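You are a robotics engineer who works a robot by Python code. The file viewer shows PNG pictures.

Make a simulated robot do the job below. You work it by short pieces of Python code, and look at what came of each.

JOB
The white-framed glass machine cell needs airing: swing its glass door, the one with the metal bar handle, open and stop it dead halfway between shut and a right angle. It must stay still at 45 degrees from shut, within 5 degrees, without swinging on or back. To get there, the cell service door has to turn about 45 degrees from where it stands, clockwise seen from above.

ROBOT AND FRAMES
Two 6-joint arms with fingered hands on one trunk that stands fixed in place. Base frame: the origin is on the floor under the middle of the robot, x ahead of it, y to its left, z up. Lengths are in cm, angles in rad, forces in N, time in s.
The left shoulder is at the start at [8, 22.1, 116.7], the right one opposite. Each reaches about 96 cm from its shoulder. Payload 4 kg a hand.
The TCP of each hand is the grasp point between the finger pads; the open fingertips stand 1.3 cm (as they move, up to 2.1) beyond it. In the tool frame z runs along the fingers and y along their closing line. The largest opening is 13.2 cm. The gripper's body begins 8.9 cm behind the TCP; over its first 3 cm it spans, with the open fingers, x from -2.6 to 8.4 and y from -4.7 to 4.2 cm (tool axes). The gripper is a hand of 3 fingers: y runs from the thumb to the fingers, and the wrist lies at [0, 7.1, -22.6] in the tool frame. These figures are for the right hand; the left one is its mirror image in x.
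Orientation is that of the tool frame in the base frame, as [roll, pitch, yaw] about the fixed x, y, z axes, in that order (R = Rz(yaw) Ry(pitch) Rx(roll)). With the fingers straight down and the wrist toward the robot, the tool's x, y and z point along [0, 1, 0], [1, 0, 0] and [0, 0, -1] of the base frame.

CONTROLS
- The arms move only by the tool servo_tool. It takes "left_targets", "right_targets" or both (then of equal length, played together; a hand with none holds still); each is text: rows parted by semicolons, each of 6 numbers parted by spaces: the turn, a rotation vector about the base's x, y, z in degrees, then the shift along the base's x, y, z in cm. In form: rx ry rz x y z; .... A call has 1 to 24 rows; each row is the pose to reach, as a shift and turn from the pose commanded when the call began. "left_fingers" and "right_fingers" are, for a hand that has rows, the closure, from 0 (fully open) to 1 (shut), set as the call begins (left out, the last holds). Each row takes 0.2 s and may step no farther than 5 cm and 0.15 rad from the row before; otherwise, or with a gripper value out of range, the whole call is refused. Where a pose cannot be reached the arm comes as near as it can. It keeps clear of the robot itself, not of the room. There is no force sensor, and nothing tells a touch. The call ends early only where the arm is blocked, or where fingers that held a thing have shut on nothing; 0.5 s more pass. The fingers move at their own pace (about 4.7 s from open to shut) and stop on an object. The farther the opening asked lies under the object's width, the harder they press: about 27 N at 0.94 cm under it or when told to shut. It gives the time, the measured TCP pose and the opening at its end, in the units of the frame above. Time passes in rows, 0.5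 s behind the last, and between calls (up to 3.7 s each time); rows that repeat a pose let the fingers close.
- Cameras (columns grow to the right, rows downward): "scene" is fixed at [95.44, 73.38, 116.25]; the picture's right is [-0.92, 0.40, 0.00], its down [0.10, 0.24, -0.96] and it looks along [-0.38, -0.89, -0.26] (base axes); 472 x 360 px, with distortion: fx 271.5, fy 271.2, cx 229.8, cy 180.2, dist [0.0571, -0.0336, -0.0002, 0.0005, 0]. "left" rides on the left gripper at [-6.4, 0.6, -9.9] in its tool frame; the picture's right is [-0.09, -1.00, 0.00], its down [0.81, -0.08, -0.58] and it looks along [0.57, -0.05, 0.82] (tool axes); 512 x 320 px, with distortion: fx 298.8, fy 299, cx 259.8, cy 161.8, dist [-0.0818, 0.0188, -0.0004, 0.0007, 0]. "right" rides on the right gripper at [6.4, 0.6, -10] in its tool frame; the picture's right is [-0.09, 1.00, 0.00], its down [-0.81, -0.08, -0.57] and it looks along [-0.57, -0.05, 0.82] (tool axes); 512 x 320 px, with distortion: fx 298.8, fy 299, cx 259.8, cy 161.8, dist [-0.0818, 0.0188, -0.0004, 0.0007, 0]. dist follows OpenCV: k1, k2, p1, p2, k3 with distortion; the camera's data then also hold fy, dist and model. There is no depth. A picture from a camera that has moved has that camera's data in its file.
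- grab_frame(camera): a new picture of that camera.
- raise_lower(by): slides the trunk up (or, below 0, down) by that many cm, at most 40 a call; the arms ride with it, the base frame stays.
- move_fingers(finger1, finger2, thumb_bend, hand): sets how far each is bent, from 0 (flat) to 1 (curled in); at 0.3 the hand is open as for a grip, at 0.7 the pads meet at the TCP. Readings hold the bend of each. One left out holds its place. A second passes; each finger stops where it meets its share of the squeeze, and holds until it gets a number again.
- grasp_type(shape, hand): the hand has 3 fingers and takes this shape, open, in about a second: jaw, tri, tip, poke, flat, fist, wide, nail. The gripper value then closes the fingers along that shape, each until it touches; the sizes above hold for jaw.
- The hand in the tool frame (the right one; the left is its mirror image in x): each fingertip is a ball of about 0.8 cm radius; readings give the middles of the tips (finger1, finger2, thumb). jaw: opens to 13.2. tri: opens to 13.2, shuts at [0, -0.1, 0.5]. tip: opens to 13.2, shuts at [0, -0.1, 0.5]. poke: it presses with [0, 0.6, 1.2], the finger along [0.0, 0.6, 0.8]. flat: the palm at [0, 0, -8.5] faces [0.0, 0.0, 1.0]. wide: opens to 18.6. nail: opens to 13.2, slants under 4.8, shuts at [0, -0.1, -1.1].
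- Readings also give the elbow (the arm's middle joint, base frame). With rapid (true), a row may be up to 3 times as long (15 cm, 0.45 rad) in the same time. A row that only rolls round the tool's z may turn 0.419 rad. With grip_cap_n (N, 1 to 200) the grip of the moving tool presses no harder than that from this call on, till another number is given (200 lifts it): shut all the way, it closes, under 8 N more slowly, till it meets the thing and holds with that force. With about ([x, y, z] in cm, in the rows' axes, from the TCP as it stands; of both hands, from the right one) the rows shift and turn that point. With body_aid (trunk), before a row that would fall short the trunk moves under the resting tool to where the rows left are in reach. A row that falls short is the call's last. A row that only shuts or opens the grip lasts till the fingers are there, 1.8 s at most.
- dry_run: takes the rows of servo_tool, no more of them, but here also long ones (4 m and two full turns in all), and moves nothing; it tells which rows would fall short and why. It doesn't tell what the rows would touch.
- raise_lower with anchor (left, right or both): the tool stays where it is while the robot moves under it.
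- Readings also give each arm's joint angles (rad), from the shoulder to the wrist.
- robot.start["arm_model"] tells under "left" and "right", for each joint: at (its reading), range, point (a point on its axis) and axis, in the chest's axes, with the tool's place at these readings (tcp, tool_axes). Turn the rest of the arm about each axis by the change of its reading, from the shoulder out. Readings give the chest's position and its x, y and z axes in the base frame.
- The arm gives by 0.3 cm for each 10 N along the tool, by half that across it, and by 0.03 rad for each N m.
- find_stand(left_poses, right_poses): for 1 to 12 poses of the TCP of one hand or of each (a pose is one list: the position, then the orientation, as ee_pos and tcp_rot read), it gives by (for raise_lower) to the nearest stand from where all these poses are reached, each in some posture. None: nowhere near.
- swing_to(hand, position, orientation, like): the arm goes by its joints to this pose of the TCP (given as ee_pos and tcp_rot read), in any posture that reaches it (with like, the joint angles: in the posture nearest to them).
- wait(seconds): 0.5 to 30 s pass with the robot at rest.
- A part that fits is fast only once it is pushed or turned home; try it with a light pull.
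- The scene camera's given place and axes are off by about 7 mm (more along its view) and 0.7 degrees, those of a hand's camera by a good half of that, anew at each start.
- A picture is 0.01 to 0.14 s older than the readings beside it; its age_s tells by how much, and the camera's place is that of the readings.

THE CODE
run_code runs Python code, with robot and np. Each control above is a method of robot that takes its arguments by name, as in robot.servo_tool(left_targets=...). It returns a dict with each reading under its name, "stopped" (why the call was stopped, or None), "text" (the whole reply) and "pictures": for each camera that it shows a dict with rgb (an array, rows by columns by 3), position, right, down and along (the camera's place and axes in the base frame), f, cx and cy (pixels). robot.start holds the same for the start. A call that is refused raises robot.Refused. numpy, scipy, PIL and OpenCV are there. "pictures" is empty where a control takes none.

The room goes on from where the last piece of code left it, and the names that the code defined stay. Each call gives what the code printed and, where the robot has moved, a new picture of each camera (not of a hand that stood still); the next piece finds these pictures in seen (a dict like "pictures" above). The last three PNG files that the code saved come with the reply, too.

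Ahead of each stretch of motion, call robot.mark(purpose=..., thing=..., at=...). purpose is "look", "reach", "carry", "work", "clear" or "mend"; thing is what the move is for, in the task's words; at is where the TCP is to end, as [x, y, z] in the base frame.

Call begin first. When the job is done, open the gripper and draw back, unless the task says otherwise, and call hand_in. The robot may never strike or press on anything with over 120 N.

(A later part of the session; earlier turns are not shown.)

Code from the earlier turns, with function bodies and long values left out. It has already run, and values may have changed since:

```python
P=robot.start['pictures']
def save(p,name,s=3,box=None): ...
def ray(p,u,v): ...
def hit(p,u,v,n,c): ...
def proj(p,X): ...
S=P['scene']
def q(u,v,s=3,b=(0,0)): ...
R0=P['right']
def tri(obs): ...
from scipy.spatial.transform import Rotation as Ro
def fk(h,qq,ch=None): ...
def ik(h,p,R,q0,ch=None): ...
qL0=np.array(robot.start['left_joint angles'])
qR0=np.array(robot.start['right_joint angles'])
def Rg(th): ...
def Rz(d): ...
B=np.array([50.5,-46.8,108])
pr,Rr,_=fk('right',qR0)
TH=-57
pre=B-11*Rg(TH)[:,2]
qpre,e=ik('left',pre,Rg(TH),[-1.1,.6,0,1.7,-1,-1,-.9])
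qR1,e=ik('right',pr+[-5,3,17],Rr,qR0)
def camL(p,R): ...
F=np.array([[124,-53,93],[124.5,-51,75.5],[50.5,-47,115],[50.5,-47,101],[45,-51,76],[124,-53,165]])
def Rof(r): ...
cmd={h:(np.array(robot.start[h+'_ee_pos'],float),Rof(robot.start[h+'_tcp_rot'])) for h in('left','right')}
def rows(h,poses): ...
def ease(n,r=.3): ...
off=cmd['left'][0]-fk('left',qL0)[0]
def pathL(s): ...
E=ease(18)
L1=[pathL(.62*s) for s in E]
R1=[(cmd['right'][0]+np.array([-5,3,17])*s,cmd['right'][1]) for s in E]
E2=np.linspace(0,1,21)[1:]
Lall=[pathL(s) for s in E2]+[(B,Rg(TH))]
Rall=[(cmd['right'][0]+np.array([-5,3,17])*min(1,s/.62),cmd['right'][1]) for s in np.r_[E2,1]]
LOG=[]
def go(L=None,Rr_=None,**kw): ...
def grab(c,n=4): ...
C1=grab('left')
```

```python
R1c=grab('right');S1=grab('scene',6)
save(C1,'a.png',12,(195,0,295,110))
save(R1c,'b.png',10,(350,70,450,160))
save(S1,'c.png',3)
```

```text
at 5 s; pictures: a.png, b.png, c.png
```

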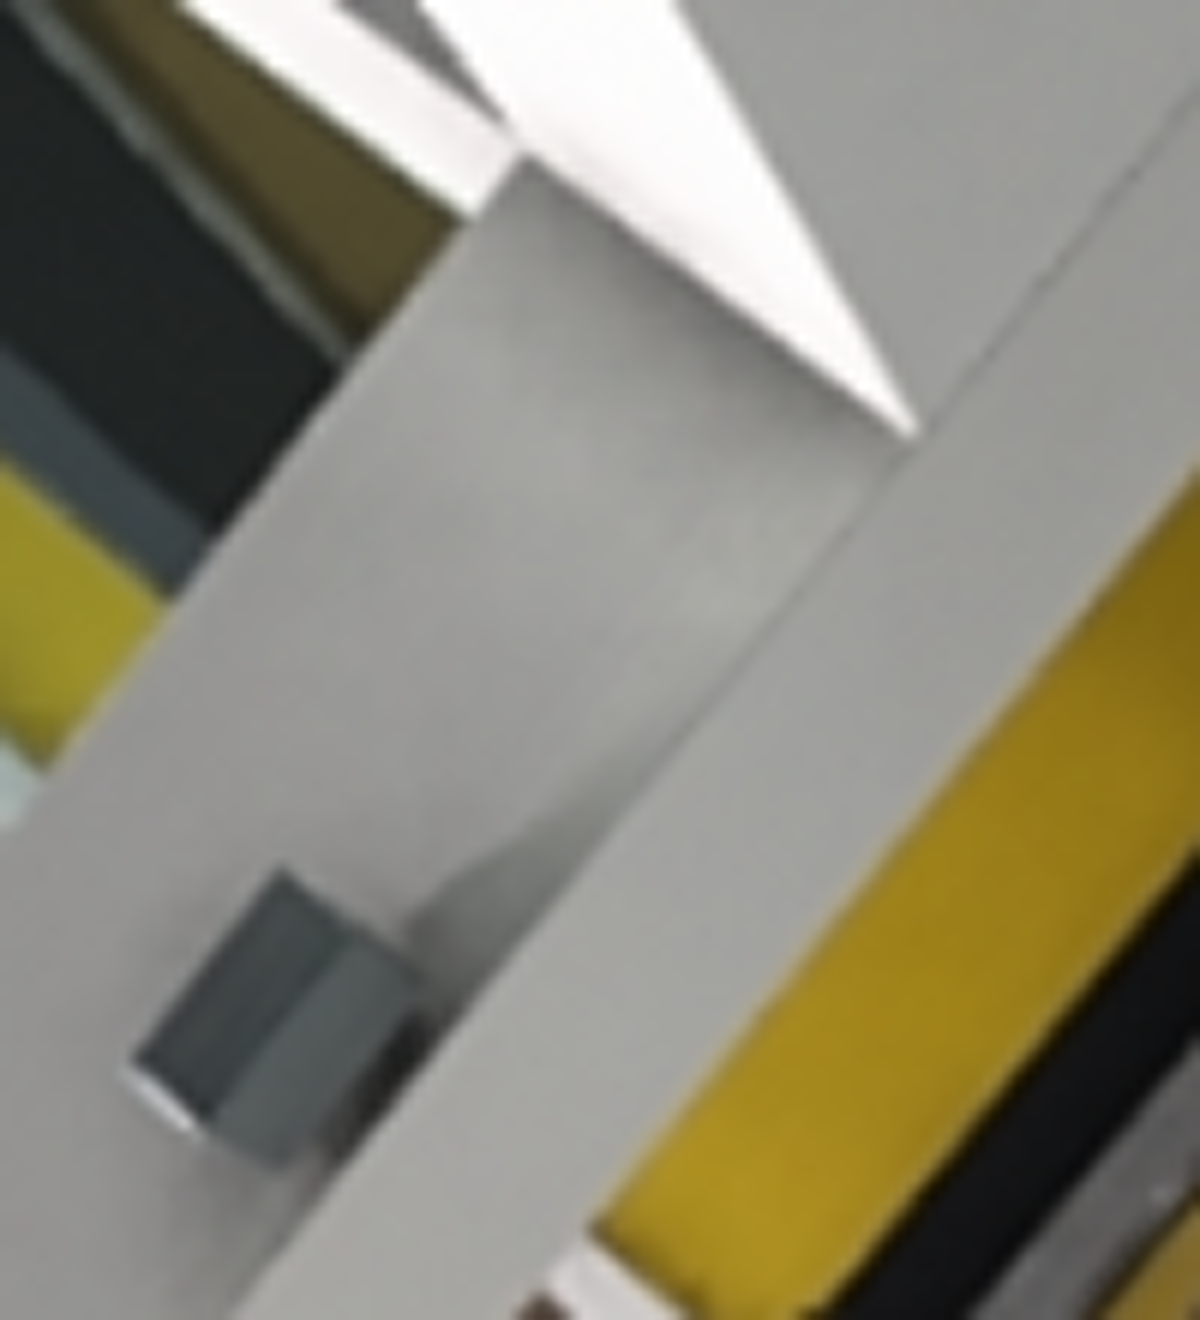

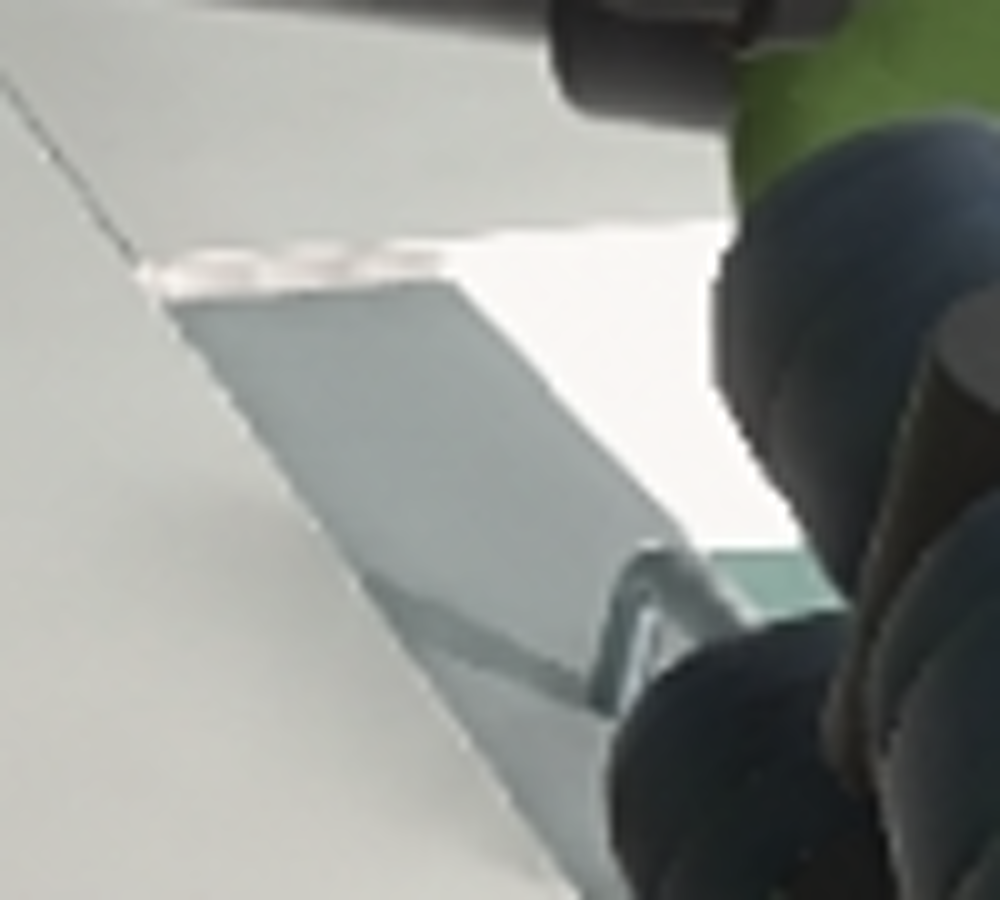

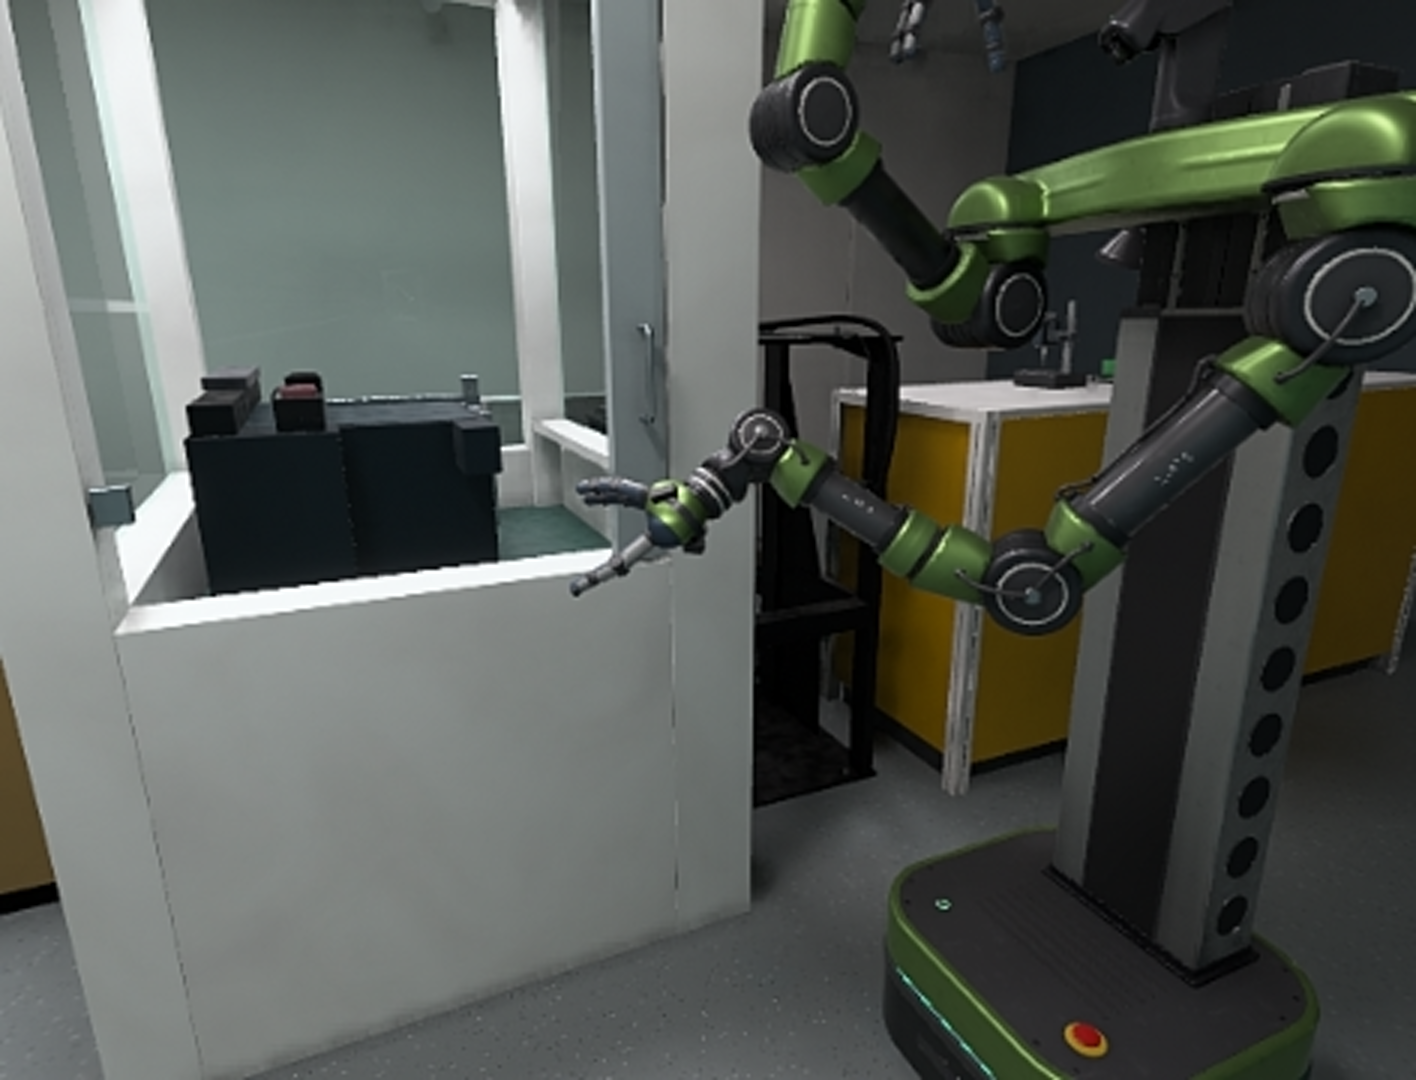

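```python
sa=lambda u,v:(S,*q(u,v,8,(0,120)))
sc=lambda u,v:(S,*q(u,v,10,(180,90)))
c1=lambda u,v:(C1,*q(u,v,12,(195,0)))
r1=lambda u,v:(R1c,*q(u,v,10,(350,70)))
for n,o in dict(sillL=[sa(303,735),c1(918,440)],sillLb=[sa(347,657),c1(525,150)],
  hBfront_free=[sa(357,432),c1(350,925)],hTfront_free=[sa(340,342),c1(208,1122)],hBfront_post=[sa(250,447),c1(425,980)],hTfront_post=[sa(236,355),c1(275,1175)],
  sillR=[sc(438,972),r1(135,262),(R0,*q(1092,342))],stileBL=[sc(265,978),r1(452,282)],foot=[sc(340,497),r1(603,703)],bend=[sc(372,505),r1(645,562)]).items():
    print(n,*tri(o))
X=tri([sa(357,432),c1(350,925)])[0]
print(hit(*c1(283,868),[1,0,0],X[0]),hit(*c1(130,1062),[1,0,0],X[0]))
```

```text
sillL [124.98 -51.27  75.56] [array([-0.1, -0.5]), array([ 0.8, -0.5])]
sillLb [125.03 -62.4   75.77] [array([-0.,  0.]), array([0., 0.])]
hBfront_free [120.73 -52.43  90.19] [array([ 0., -0.]), array([ 0.1, -0. ])]
hTfront_free [120.67 -52.23  94.8 ] [array([ 0. , -0.2]), array([ 0.4, -0.2])]
hBfront_post [125.09 -52.57  90.02] [array([ 0. , -0.5]), array([ 0.7, -0.5])]
hTfront_post [124.79 -52.34  94.81] [array([ 0.1, -1.1]), array([ 1.5, -1. ])]
sillR [ 45.16 -51.56  75.96] [array([0.2, 0.1]), array([0.5, 0. ]), array([-0.1,  0.2])]
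stileBL [ 54.26 -52.67  76.46] [array([0., 0.]), array([0.1, 0. ])]
foot [ 49.38 -52.55 100.22] [array([0.9, 0.7]), array([2.3, 1.4])]
bend [ 49.32 -48.75 100.38] [array([0.6, 0.5]), array([1.5, 0.9])]
[120.73 -54.32  90.19] [120.73 -54.43  95.01]
at 5 s; pictures: none, as the robot has not moved
```

```python
B=np.array([49.5,-48.6,107.5])
robot.mark(purpose='reach',thing="the glass door's metal bar handle",at=B.tolist())
L2=[pathL(.62+(.925-.62)*s) for s in ease(12)]
r=go(L2,left_fingers=1-3.8/13.2)
C2=grab('left');save(C2,'l.png',3)
```

```text
t: 8.0
left_ee_pos: [49.92, -35.83, 104.69]
left_tcp_rot: [1.977, -1.435, 0.24]
left_opening: 3.77
left_shape: jaw
left_bend: [0.59, 0.59, 0.59]
left_fingertips: [[-1.23, 2.77, 0.52], [1.1, 2.71, 0.48], [0.0, -2.8, 0.33]]
left_joint angles: [-1.098, 0.524, 0.0, 1.806, -0.96, -1.178, -0.866]
left_elbow: [18.06, 2.43, 85.95]
right_ee_pos: [17.97, -21.84, 146.66]
right_tcp_rot: [-3.139, -0.001, 1.572]
right_opening: 13.18
right_shape: jaw
right_bend: [0.3, 0.3, 0.3]
right_fingertips: [[1.1, 7.35, 0.55], [-1.23, 7.36, 0.53], [0.0, -7.47, 0.36]]
right_joint angles: [-0.019, 2.07, 0.0, 1.609, -0.014, 1.904, 0.01]
right_elbow: [39.13, -21.66, 138.21]
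left joints allow a turn about the tool's z of: [1.571, -4.363]
trunk travel left (down, up): [-42.0, 42.0]
chest position: [0.32, -0.1, 116.74]
chest axes: [[1.0, 0.0, -0.0021], [0.0, 1.0, 0.0013], [0.0021, -0.0013, 1.0]]
stopped None
err [-0.03  0.01  0.1 ] [-0.05  0.03  0.03]
at 8 s; pictures: scene, left, l.png
```

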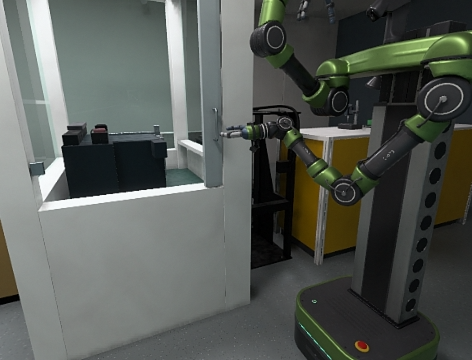

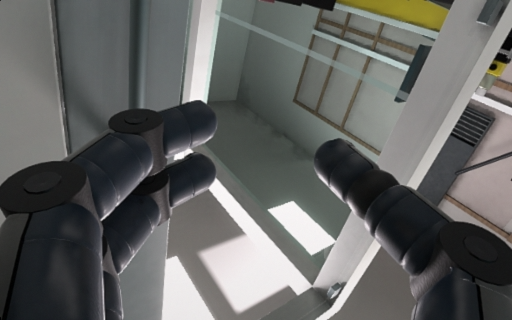

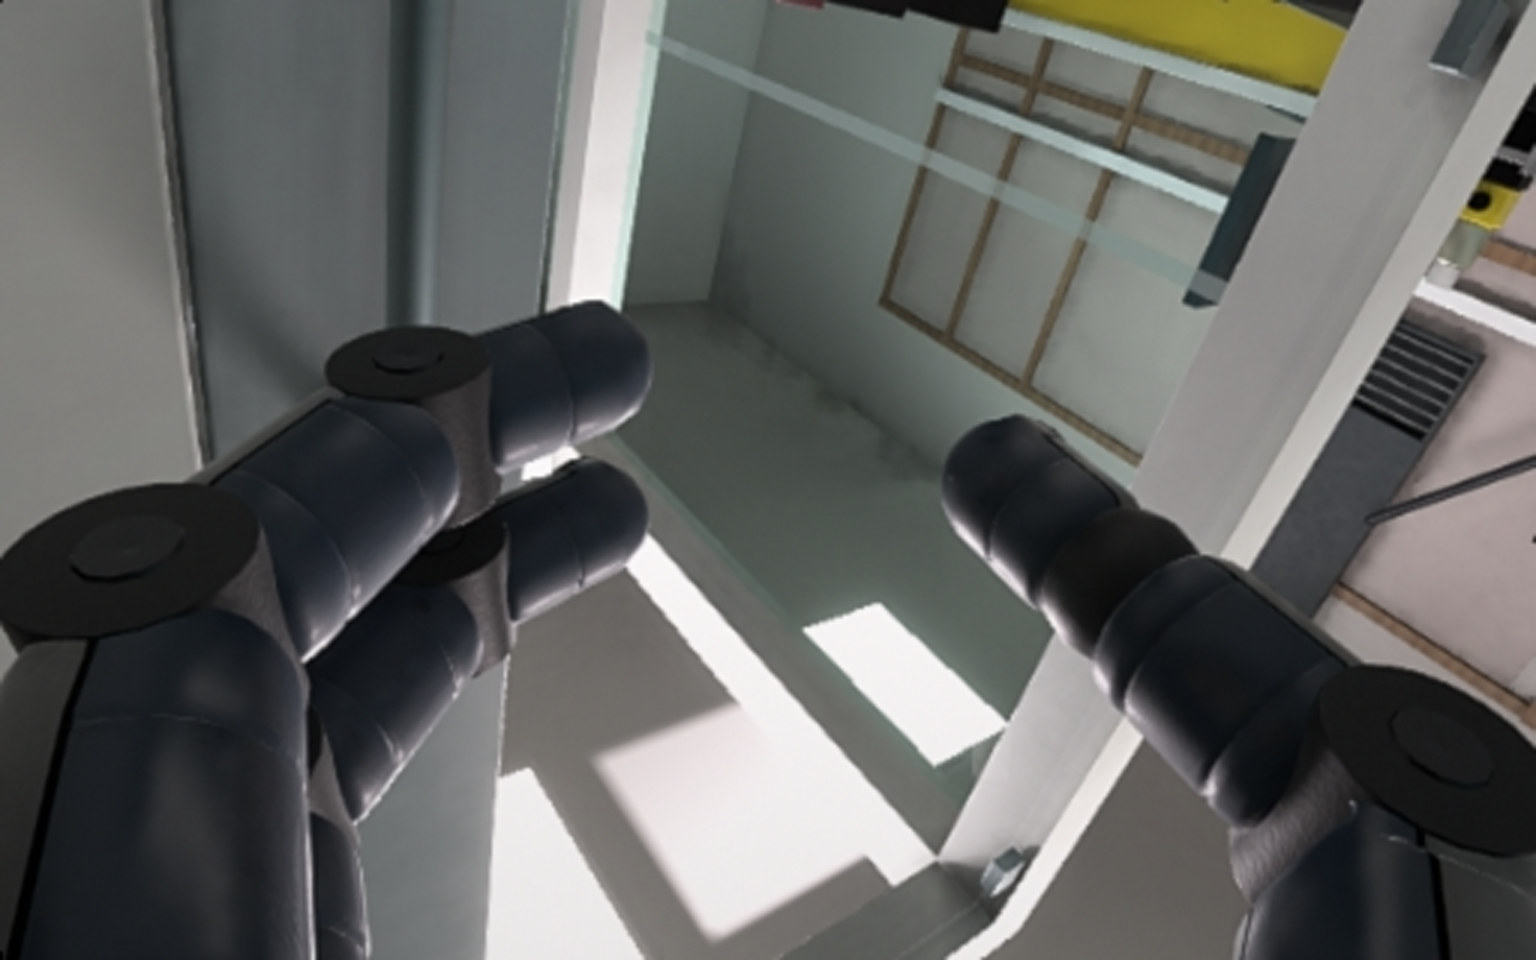

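```python
for uv in [(390,10),(448,10),(388,300),(438,300)]:
    print('bar',hit(C2,*q(*uv),[0,1,0],-48.6))
for uv in [(172,10),(212,450),(572,10),(540,300),(488,950)]:
    print('stile',hit(C2,*q(*uv),[0,1,0],-52.6))
for uv in [(152,10),(198,450)]:
    print('post',hit(C2,*q(*uv),[0,1,0],-51.5))
print(C2['position'])
T=camL(np.zeros(3),np.eye(3))
print(hit(T,*q(408,358),[1,0,0],-2.3),hit(T,*q(125,545),[1,0,0],-2.4),hit(T,*q(328,372),[1,0,0],-2.3),hit(T,*q(1440,745),[1,0,0],-1.2))
print(proj(T,r['left_fingertips'])*3)
print(proj(C2,[[120.7,-52.3,94.9],[120.7,-54.4,94.9],[124.9,-52.4,94.9]])*3)
S2=grab('scene',6);save(S2,'c.png',10,(190,90,270,160))
tips=np.array(r['left_ee_pos'])+np.array(r['left_fingertips'])@Rof(r['left_tcp_rot']).T
print((proj(S2,tips)+.5-[190,90])*10)
save(C2,'a.png',14,(462,0,512,45));save(C2,'b.png',14,(305,270,365,320))
```

```text
bar [ 48.66 -48.6  101.82]
bar [ 49.84 -48.6  101.69]
bar [ 48.7  -48.6  108.09]
bar [ 49.89 -48.6  108.17]
stile [ 45.26 -52.6  102.86]
stile [ 45.11 -52.6  113.97]
stile [ 54.64 -52.6  101.8 ]
stile [ 54.57 -52.6  110.17]
stile [ 54.44 -52.6  147.21]
post [ 44.77 -51.5  102.73]
post [ 44.67 -51.5  113.23]
[ 42.51 -28.44  99.06]
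[-2.3   3.81 -2.34] [-2.4   4.68 -5.4 ] [-2.3   4.43 -2.71] [-1.2  -5.29 -5.41]
[[573.38 326.56]
 [583.39 477.34]
 [985.97 450.44]]
[[1447.78   62.78]
 [1418.25   54.92]
 [1462.31   70.23]]
[[394.82 458.52]
 [389.14 406.04]
 [330.96 458.02]]
at 8 s; pictures: c.png, a.png, b.png
```

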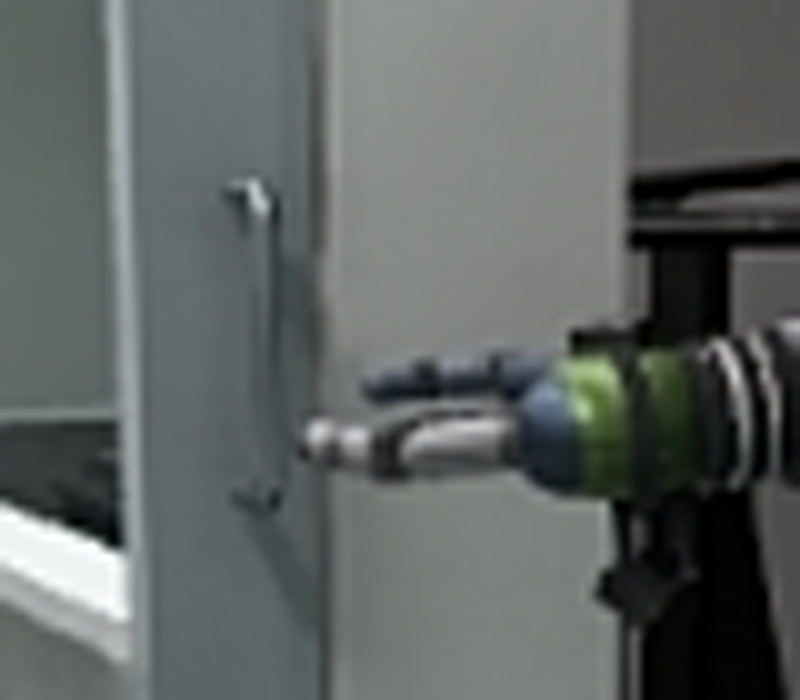

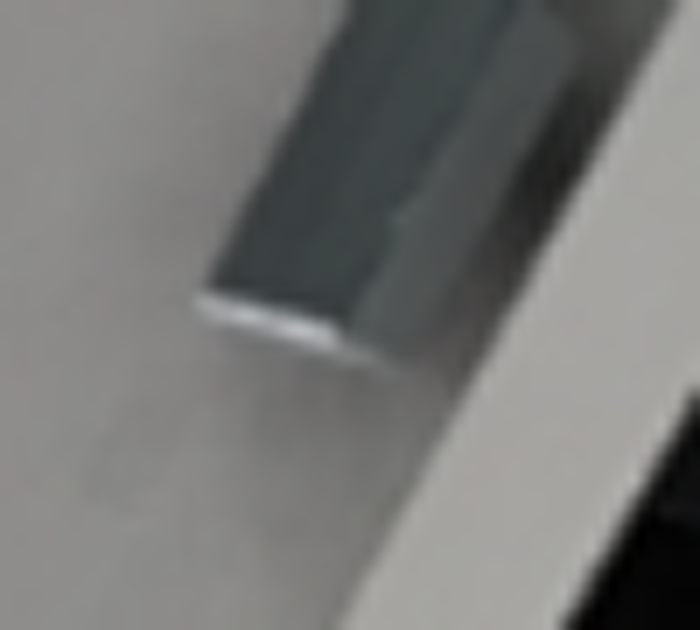

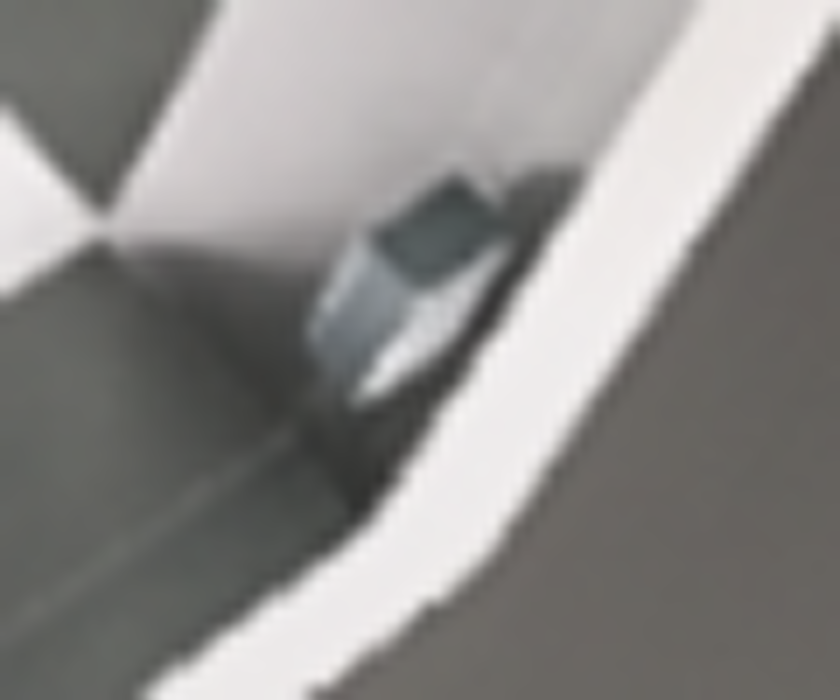

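```python
from scipy.spatial.transform import Slerp
TH=-58
B=np.array([49.3,-48.6,107.3]);RG=Rg(TH)
p0,R0_=cmd['left'];p2=B-4*RG[:,2];p1=B-8*RG[:,2]
sl=Slerp([0,1],Ro.from_matrix([R0_,RG]))
L3=[((1-s)**2*p0+2*s*(1-s)*(p1*.5+.25*(p0+p2))+s*s*p2,sl(min(s,1)).as_matrix()) for s in ease(8)]
robot.mark(purpose='reach',thing="the glass door's metal bar handle",at=B.tolist())
r=go(L3)
C3=grab('left');save(C3,'l.png',3)
print(proj(C3,[B+[0,0,dz] for dz in(-5,0,5,7)])*3)
```

```text
t: 10.3
left_ee_pos: [47.23, -45.17, 107.41]
left_tcp_rot: [1.944, -1.569, 0.185]
left_opening: 3.77
left_shape: jaw
left_bend: [0.59, 0.59, 0.59]
left_fingertips: [[-1.23, 2.77, 0.52], [1.1, 2.71, 0.48], [0.0, -2.8, 0.33]]
left_joint angles: [-1.187, 0.674, 0.0, 1.548, -1.101, -1.033, -0.78]
left_elbow: [17.8, -2.43, 89.76]
right_ee_pos: [17.97, -21.84, 146.67]
right_tcp_rot: [-3.139, -0.001, 1.572]
right_opening: 13.18
right_shape: jaw
right_bend: [0.3, 0.3, 0.3]
right_fingertips: [[1.1, 7.35, 0.55], [-1.23, 7.36, 0.53], [0.0, -7.47, 0.36]]
right_joint angles: [-0.023, 2.072, 0.0, 1.609, -0.016, 1.904, 0.012]
right_elbow: [39.05, -21.52, 138.03]
left joints allow a turn about the tool's z of: [1.396, -4.363]
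trunk travel left (down, up): [-42.0, 42.0]
chest position: [0.19, -0.17, 116.71]
chest axes: [[1.0, 0.0, -0.0021], [0.0, 1.0, 0.0015], [0.0021, -0.0015, 1.0]]
stopped None
err [0.05 0.04 0.11] [-0.02  0.1  -0.02]
[[833.39  -8.29]
 [796.03 319.91]
 [769.93 550.35]
 [761.72 622.99]]
at 10 s; pictures: scene, left, l.png
```

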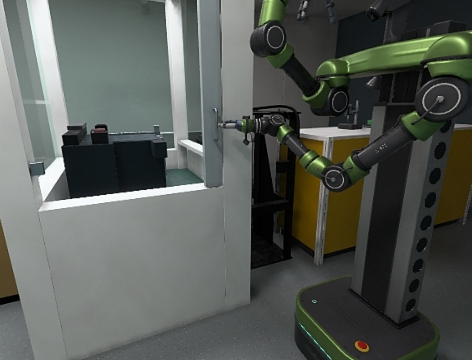

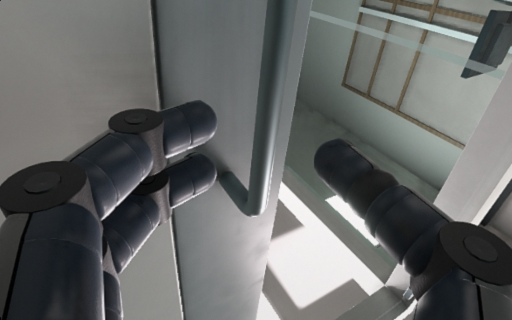

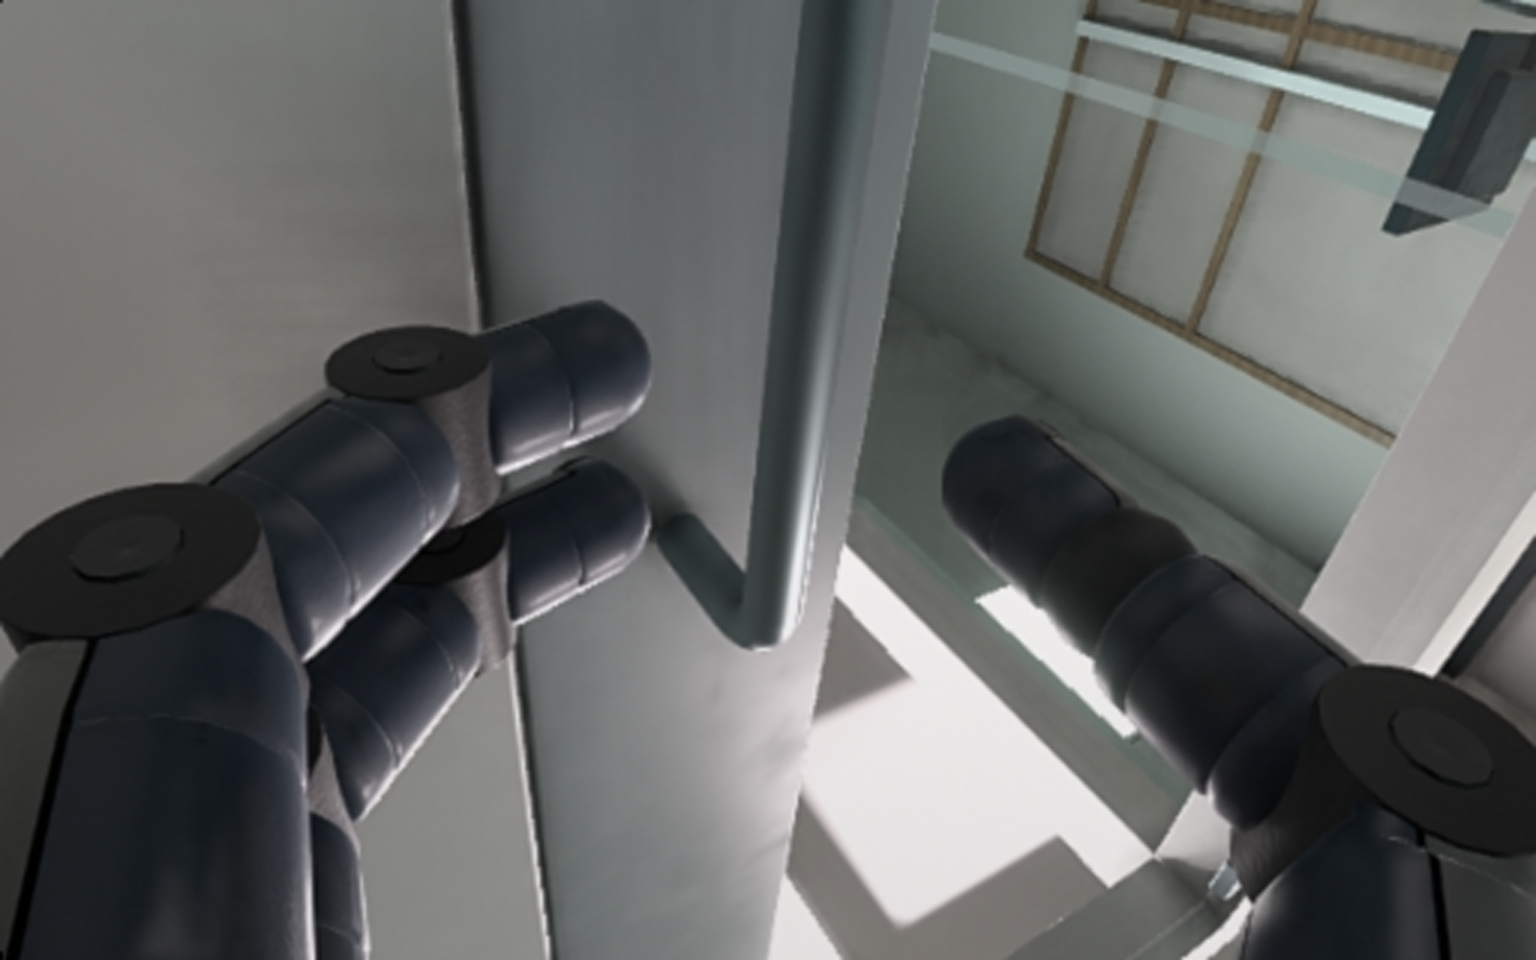

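```python
def vline(obs):
    A=[];b=[]
    for p,u,v in obs:
        o,d=ray(p,u,v);n=np.array([-d[1],d[0]]);n/=np.linalg.norm(n);A.append(n);b.append(n@o[:2])
    A=np.array(A);b=np.array(b);x=np.linalg.lstsq(A,b,rcond=None)[0];return x,A@x-b
print('bar',vline([(C2,*q(419,10)),(C2,*q(413,300)),(C3,*q(843,10)),(C3,*q(806,300)),(C3,*q(777,560))]))
print('stile edge',vline([(C2,*q(572,10)),(C2,*q(540,300)),(C2,*q(488,950)),(C3,*q(936,10)),(C3,*q(857,490)),(C3,*q(770,950))]))
print('stile free',vline([(C2,*q(172,10)),(C2,*q(212,450)),(C3,*q(470,10)),(C3,*q(494,300))]))
print('foot',hit(C3,*q(678,532),[1,0,0],49.3),'bend',hit(C3,*q(765,628),[1,0,0],49.3))
print(cmd['left'][0],C3['position'])
```

```text
bar (array([ 49.1 , -48.09]), array([ 0.02, -0.02, -0.01,  0.02, -0.01]))
stile edge (array([ 54.35, -52.2 ]), array([-0.09, -0.02,  0.09, -0.02, -0.09,  0.12]))
stile free (array([ 45.08, -51.63]), array([-0.07,  0.07,  0.01, -0.01]))
foot [ 49.3  -52.58 114.66] bend [ 49.3  -48.5  114.33]
[ 47.18 -45.21 107.3 ] [ 41.22 -37.28 100.99]
at 10 s; pictures: none, as the robot has not moved
```

```python
B=np.array([49.2,-48.3,107.3]);G=B+.4*RG[:,2]
robot.mark(purpose='reach',thing="the glass door's metal bar handle",at=G.tolist())
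p0=cmd['left'][0]
r=go([(p0+(G-p0)*s,RG) for s in ease(5)])
assert r['stopped'] is None
r=go([(G,RG)],left_fingers=1.0)
C4=grab('left');save(C4,'l.png',3)
```

```text
t: 11.7
left_ee_pos: [49.32, -48.61, 107.28]
left_tcp_rot: [0.023, -1.57, 2.106]
left_opening: 3.77
left_shape: jaw
left_bend: [0.59, 0.59, 0.59]
left_fingertips: [[-1.23, 2.77, 0.52], [1.1, 2.71, 0.48], [0.0, -2.8, 0.33]]
left_joint angles: [-1.175, 0.771, 0.0, 1.361, -1.143, -0.984, -0.689]
left_elbow: [19.17, -4.86, 92.66]
right_ee_pos: [17.97, -21.84, 146.66]
right_tcp_rot: [-3.139, -0.001, 1.572]
right_opening: 13.18
right_shape: jaw
right_bend: [0.3, 0.3, 0.3]
right_fingertips: [[1.1, 7.35, 0.55], [-1.23, 7.36, 0.53], [0.0, -7.47, 0.36]]
right_joint angles: [-0.023, 2.072, 0.0, 1.609, -0.016, 1.904, 0.014]
right_elbow: [39.05, -21.52, 138.03]
left joints allow a turn about the tool's z of: [1.396, -4.363]
trunk travel left (down, up): [-42.0, 42.0]
chest position: [0.21, -0.19, 116.71]
chest axes: [[1.0, 0.0, -0.0022], [0.0, 1.0, 0.0017], [0.0022, -0.0017, 1.0]]
stopped None
err [-0.09  0.03 -0.02] [-0.04 -0.02 -0.02]
t: 14.0
left_ee_pos: [49.67, -48.91, 107.38]
left_tcp_rot: [1.035, -1.569, 1.096]
left_opening: 0.58
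left_shape: jaw
left_bend: [0.7, 0.7, 0.69]
left_fingertips: [[-1.2, 0.78, 0.43], [1.21, 0.81, 0.34], [0.0, -0.76, 0.21]]
left_joint angles: [-1.171, 0.778, 0.0, 1.353, -1.147, -0.981, -0.684]
left_elbow: [19.48, -4.61, 92.88]
right_ee_pos: [18.2, -22.08, 146.64]
right_tcp_rot: [-3.139, -0.001, 1.572]
right_opening: 13.18
right_shape: jaw
right_bend: [0.3, 0.3, 0.3]
right_fingertips: [[1.1, 7.35, 0.55], [-1.23, 7.36, 0.53], [0.0, -7.47, 0.36]]
right_joint angles: [-0.026, 2.073, 0.0, 1.609, -0.017, 1.902, 0.016]
right_elbow: [38.69, -21.08, 137.97]
left joints allow a turn about the tool's z of: [1.396, -4.363]
trunk travel left (down, up): [-42.0, 42.0]
chest position: [0.52, -0.29, 116.72]
chest axes: [[1.0, 0.0001, -0.0036], [-0.0001, 1.0, 0.0027], [0.0036, -0.0027, 1.0]]
stopped None
err [ 0.26 -0.27  0.08] [-0.09  0.05  0.1 ]
at 14 s; pictures: scene, left, l.png
```

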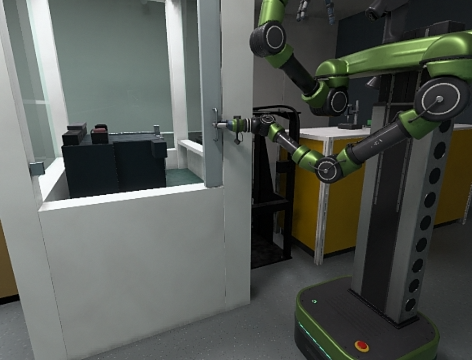

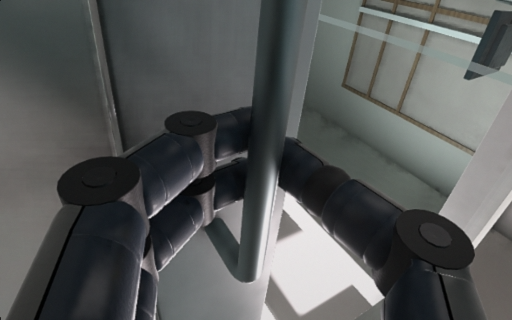

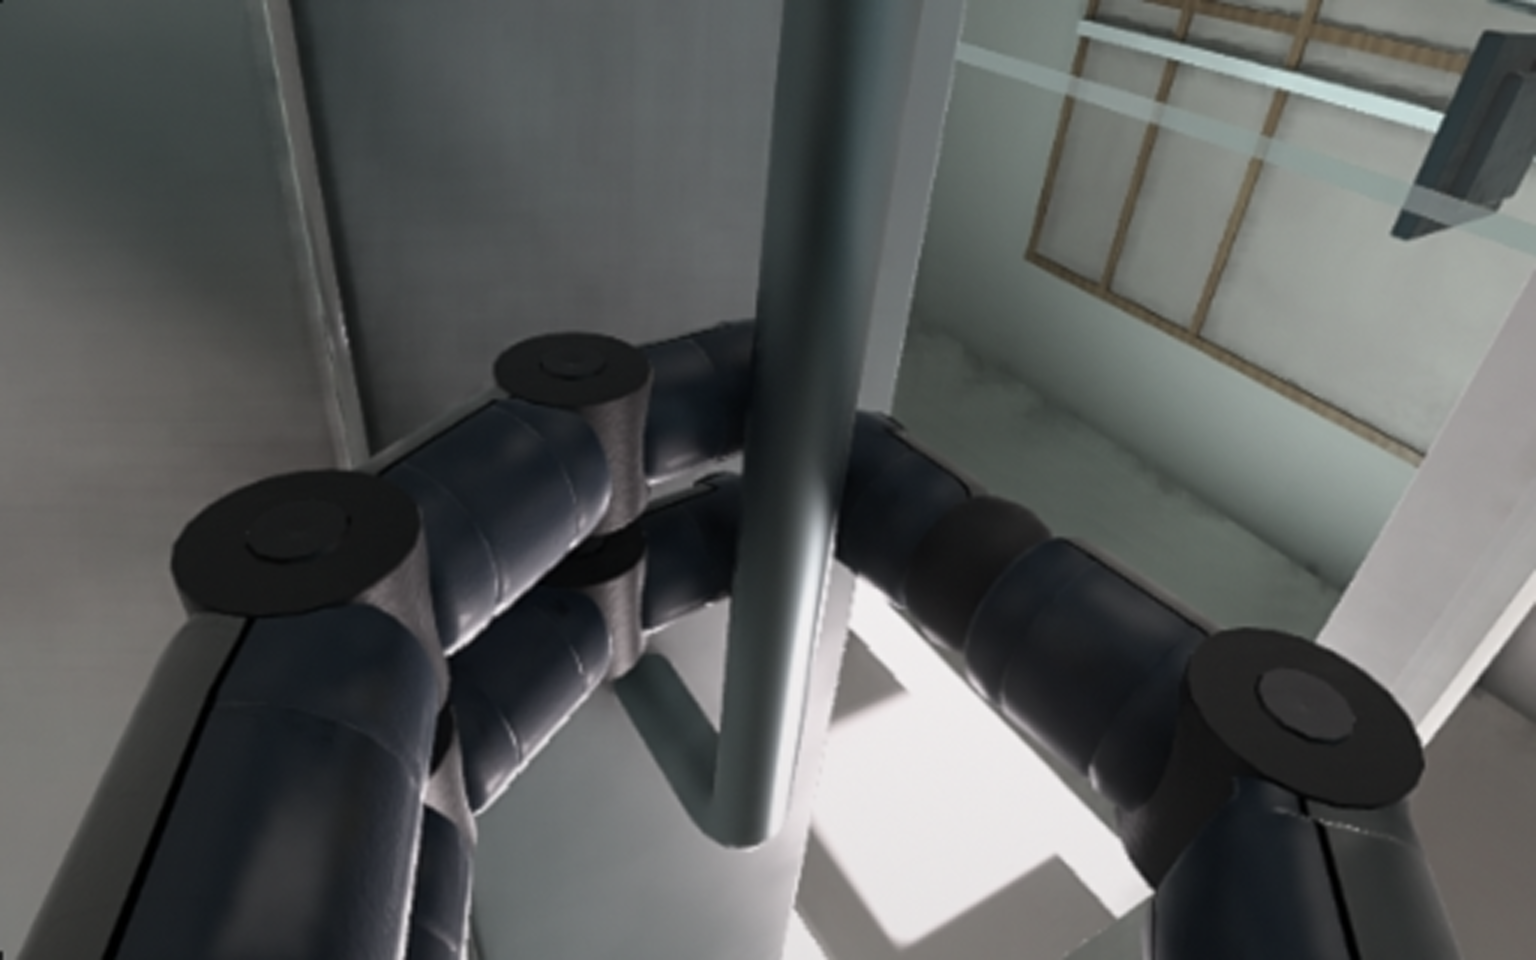

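```python
H=np.array([124.3,-53.0,107.3])
def arc(a): return H+Rz(-a)@(G-H),Rz(-a)@RG
print(robot.dry_run(left_targets=rows('left',[arc(a) for a in np.linspace(2,46,23)]))['text'])
robot.mark(purpose='work',thing='the glass door, swung by its bar handle to 45 degrees',at=arc(45)[0].tolist())
r=go([arc(12*s) for s in ease(16,.4)])
C5=grab('left');save(C5,'l.png',3)
```

```text
every row is in reach
left fingertips at the last pose, as now bent (base frame): [[74.4, 3.7, 106.1], [74.4, 3.7, 108.5], [76.0, 3.5, 107.3]]
t: 17.5
left_ee_pos: [52.33, -33.36, 107.32]
left_tcp_rot: [1.777, -1.568, 0.147]
left_opening: 0.05
left_shape: jaw
left_bend: [0.74, 0.74, 0.75]
left_fingertips: [[-1.21, -0.07, 0.11], [1.23, -0.04, 0.08], [0.0, -0.46, 0.24]]
left_joint angles: [-0.892, 0.482, 0.0, 1.909, -0.49, -0.881, -1.243]
left_elbow: [20.78, 5.82, 84.95]
right_ee_pos: [18.24, -22.05, 146.67]
right_tcp_rot: [-3.138, -0.001, 1.572]
right_opening: 13.18
right_shape: jaw
right_bend: [0.3, 0.3, 0.3]
right_fingertips: [[1.1, 7.35, 0.55], [-1.23, 7.36, 0.53], [0.0, -7.47, 0.36]]
right_joint angles: [-0.017, 2.075, 0.0, 1.609, -0.012, 1.902, 0.01]
right_elbow: [39.09, -21.53, 138.08]
left joints allow a turn about the tool's z of: [0.873, -5.061]
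trunk travel left (down, up): [-42.0, 42.0]
chest position: [0.49, -0.27, 116.54]
chest axes: [[1.0, 0.0, -0.0043], [0.0, 1.0, 0.0017], [0.0043, -0.0017, 1.0]]
stopped None
err [ 0.37 -0.2   0.02] [-0.02  0.16  0.24]
at 18 s; pictures: scene, left, l.png
```

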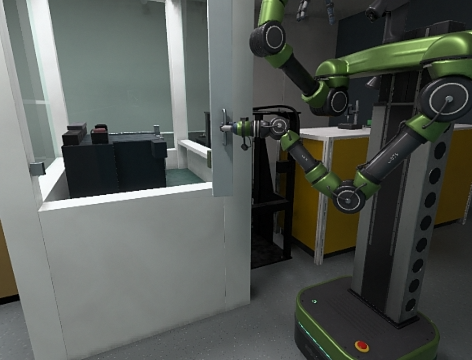

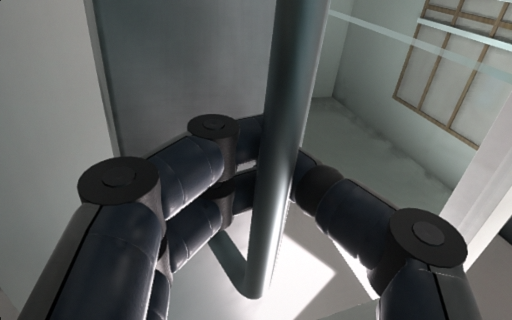

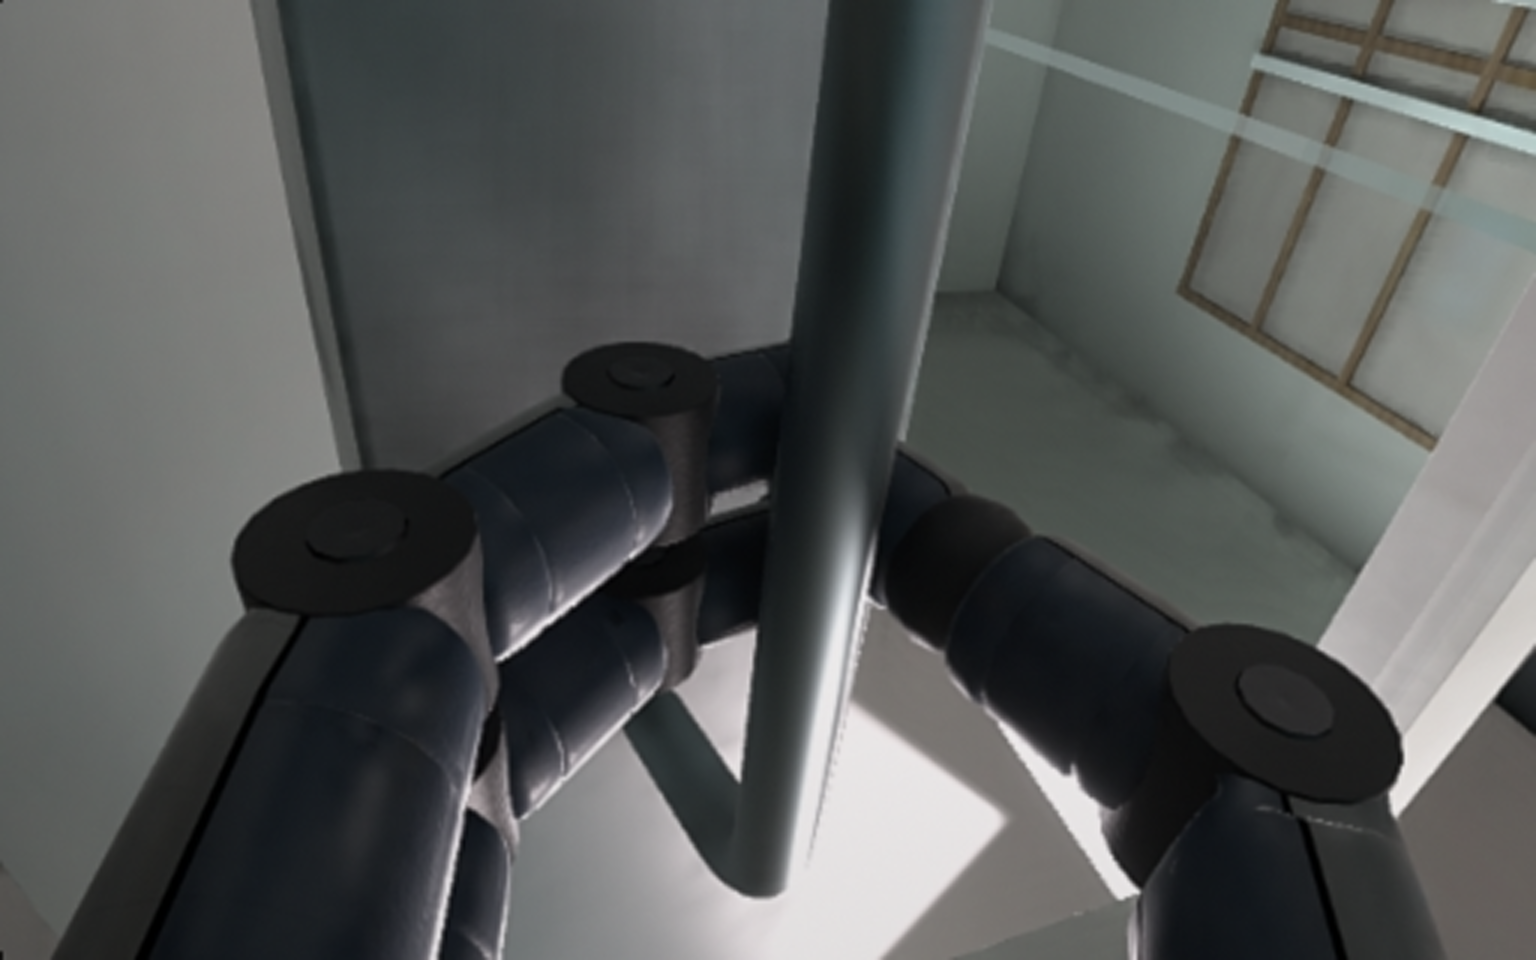

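```python
def ang(b): 
    v=b[:2]-H[:2];v0=B[:2]-H[:2]
    return np.degrees(np.arctan2(v0[1],v0[0])-np.arctan2(v[1],v[0])),np.linalg.norm(v)
for c,uv in[(C3,(765,625)),(C4,(747,817)),(C5,(768,860))]:
    b=hit(c,*q(*uv),[0,0,1],114.15);print(b,ang(b))
def barw(c,u1,u2,v,D=1.1):
    o,d1=ray(c,*q(u1,v));o,d2=ray(c,*q(u2,v))
    a1=np.arctan2(d1[1],d1[0]);a2=np.arctan2(d2[1],d2[0]);dist=D/2/np.sin(abs(a1-a2)/2);a=(a1+a2)/2
    return o[:2]+dist*np.array([np.cos(a),np.sin(a)])
for c,a in[(C3,(802,886,10)),(C4,(783,910,10)),(C5,(829,974,10))]:
    b=barw(c,*a,1.2);print(b,ang(b))
```

```text
[ 49.24 -48.42 114.15] (np.float64(-0.09321169280523342), np.float64(75.20292704056271))
[ 49.23 -48.13 114.15] (np.float64(0.13019269730138655), np.float64(75.22534575196755))
[ 52.02 -31.59 114.15] (np.float64(12.919024973493535), np.float64(75.38378163882955))
[ 49.66 -48.83] (np.float64(-0.3810893355871003), np.float64(74.75293055512573))
[ 49.49 -48.43] (np.float64(-0.08523238053534901), np.float64(74.95405296949534))
[ 52.08 -31.65] (np.float64(12.888578722293142), np.float64(75.30624377583715))
at 18 s; pictures: none, as the robot has not moved
```

```python
H2=np.array([124.4,-52.7,107.3]);pA,RA=cmd['left']
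def arc2(d): return H2+Rz(-d)@(pA-H2),Rz(-d)@RA
robot.mark(purpose='work',thing='the glass door, swung by its bar handle to 45 degrees',at=arc2(32.1)[0].tolist())
n=24;t=(np.arange(n)+.5)/n;v=np.sin(np.pi/2*np.minimum(1,t/.22))*np.sin(np.pi/2*np.minimum(1,(1-t)/.5))**1.3;E=np.cumsum(v)/v.sum()
r=go([arc2(32.1*s) for s in E])
C6=grab('left');save(C6,'l.png',3);S6=grab('scene');save(S6,'s.png',3)
```

```text
t: 22.7
left_ee_pos: [73.5, 1.75, 107.37]
left_tcp_rot: [2.056, -1.562, -0.702]
left_opening: 0.0
left_shape: jaw
left_bend: [0.74, 0.74, 0.75]
left_fingertips: [[-1.21, -0.07, 0.11], [1.24, -0.1, 0.1], [0.0, -0.46, 0.24]]
left_joint angles: [0.056, 0.864, 0.0, 1.19, 1.361, -1.199, -2.618]
left_elbow: [38.72, 23.86, 94.96]
right_ee_pos: [18.2, -22.09, 146.67]
right_tcp_rot: [-3.139, -0.001, 1.572]
right_opening: 13.18
right_shape: jaw
right_bend: [0.3, 0.3, 0.3]
right_fingertips: [[1.1, 7.35, 0.55], [-1.23, 7.36, 0.53], [0.0, -7.47, 0.36]]
right_joint angles: [-0.016, 2.077, 0.0, 1.611, -0.01, 1.901, 0.009]
right_elbow: [38.84, -21.58, 138.35]
left joints allow a turn about the tool's z of: [0.175, -1.571]
trunk travel left (down, up): [-42.0, 42.0]
chest position: [0.53, -0.28, 116.54]
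chest axes: [[1.0, -0.0001, -0.0047], [0.0001, 1.0, 0.0017], [0.0047, -0.0017, 1.0]]
stopped None
err [ 0.09 -0.6   0.07] [ 0.32  0.39 -0.32]
at 23 s; pictures: scene, left, l.png, s.png
```

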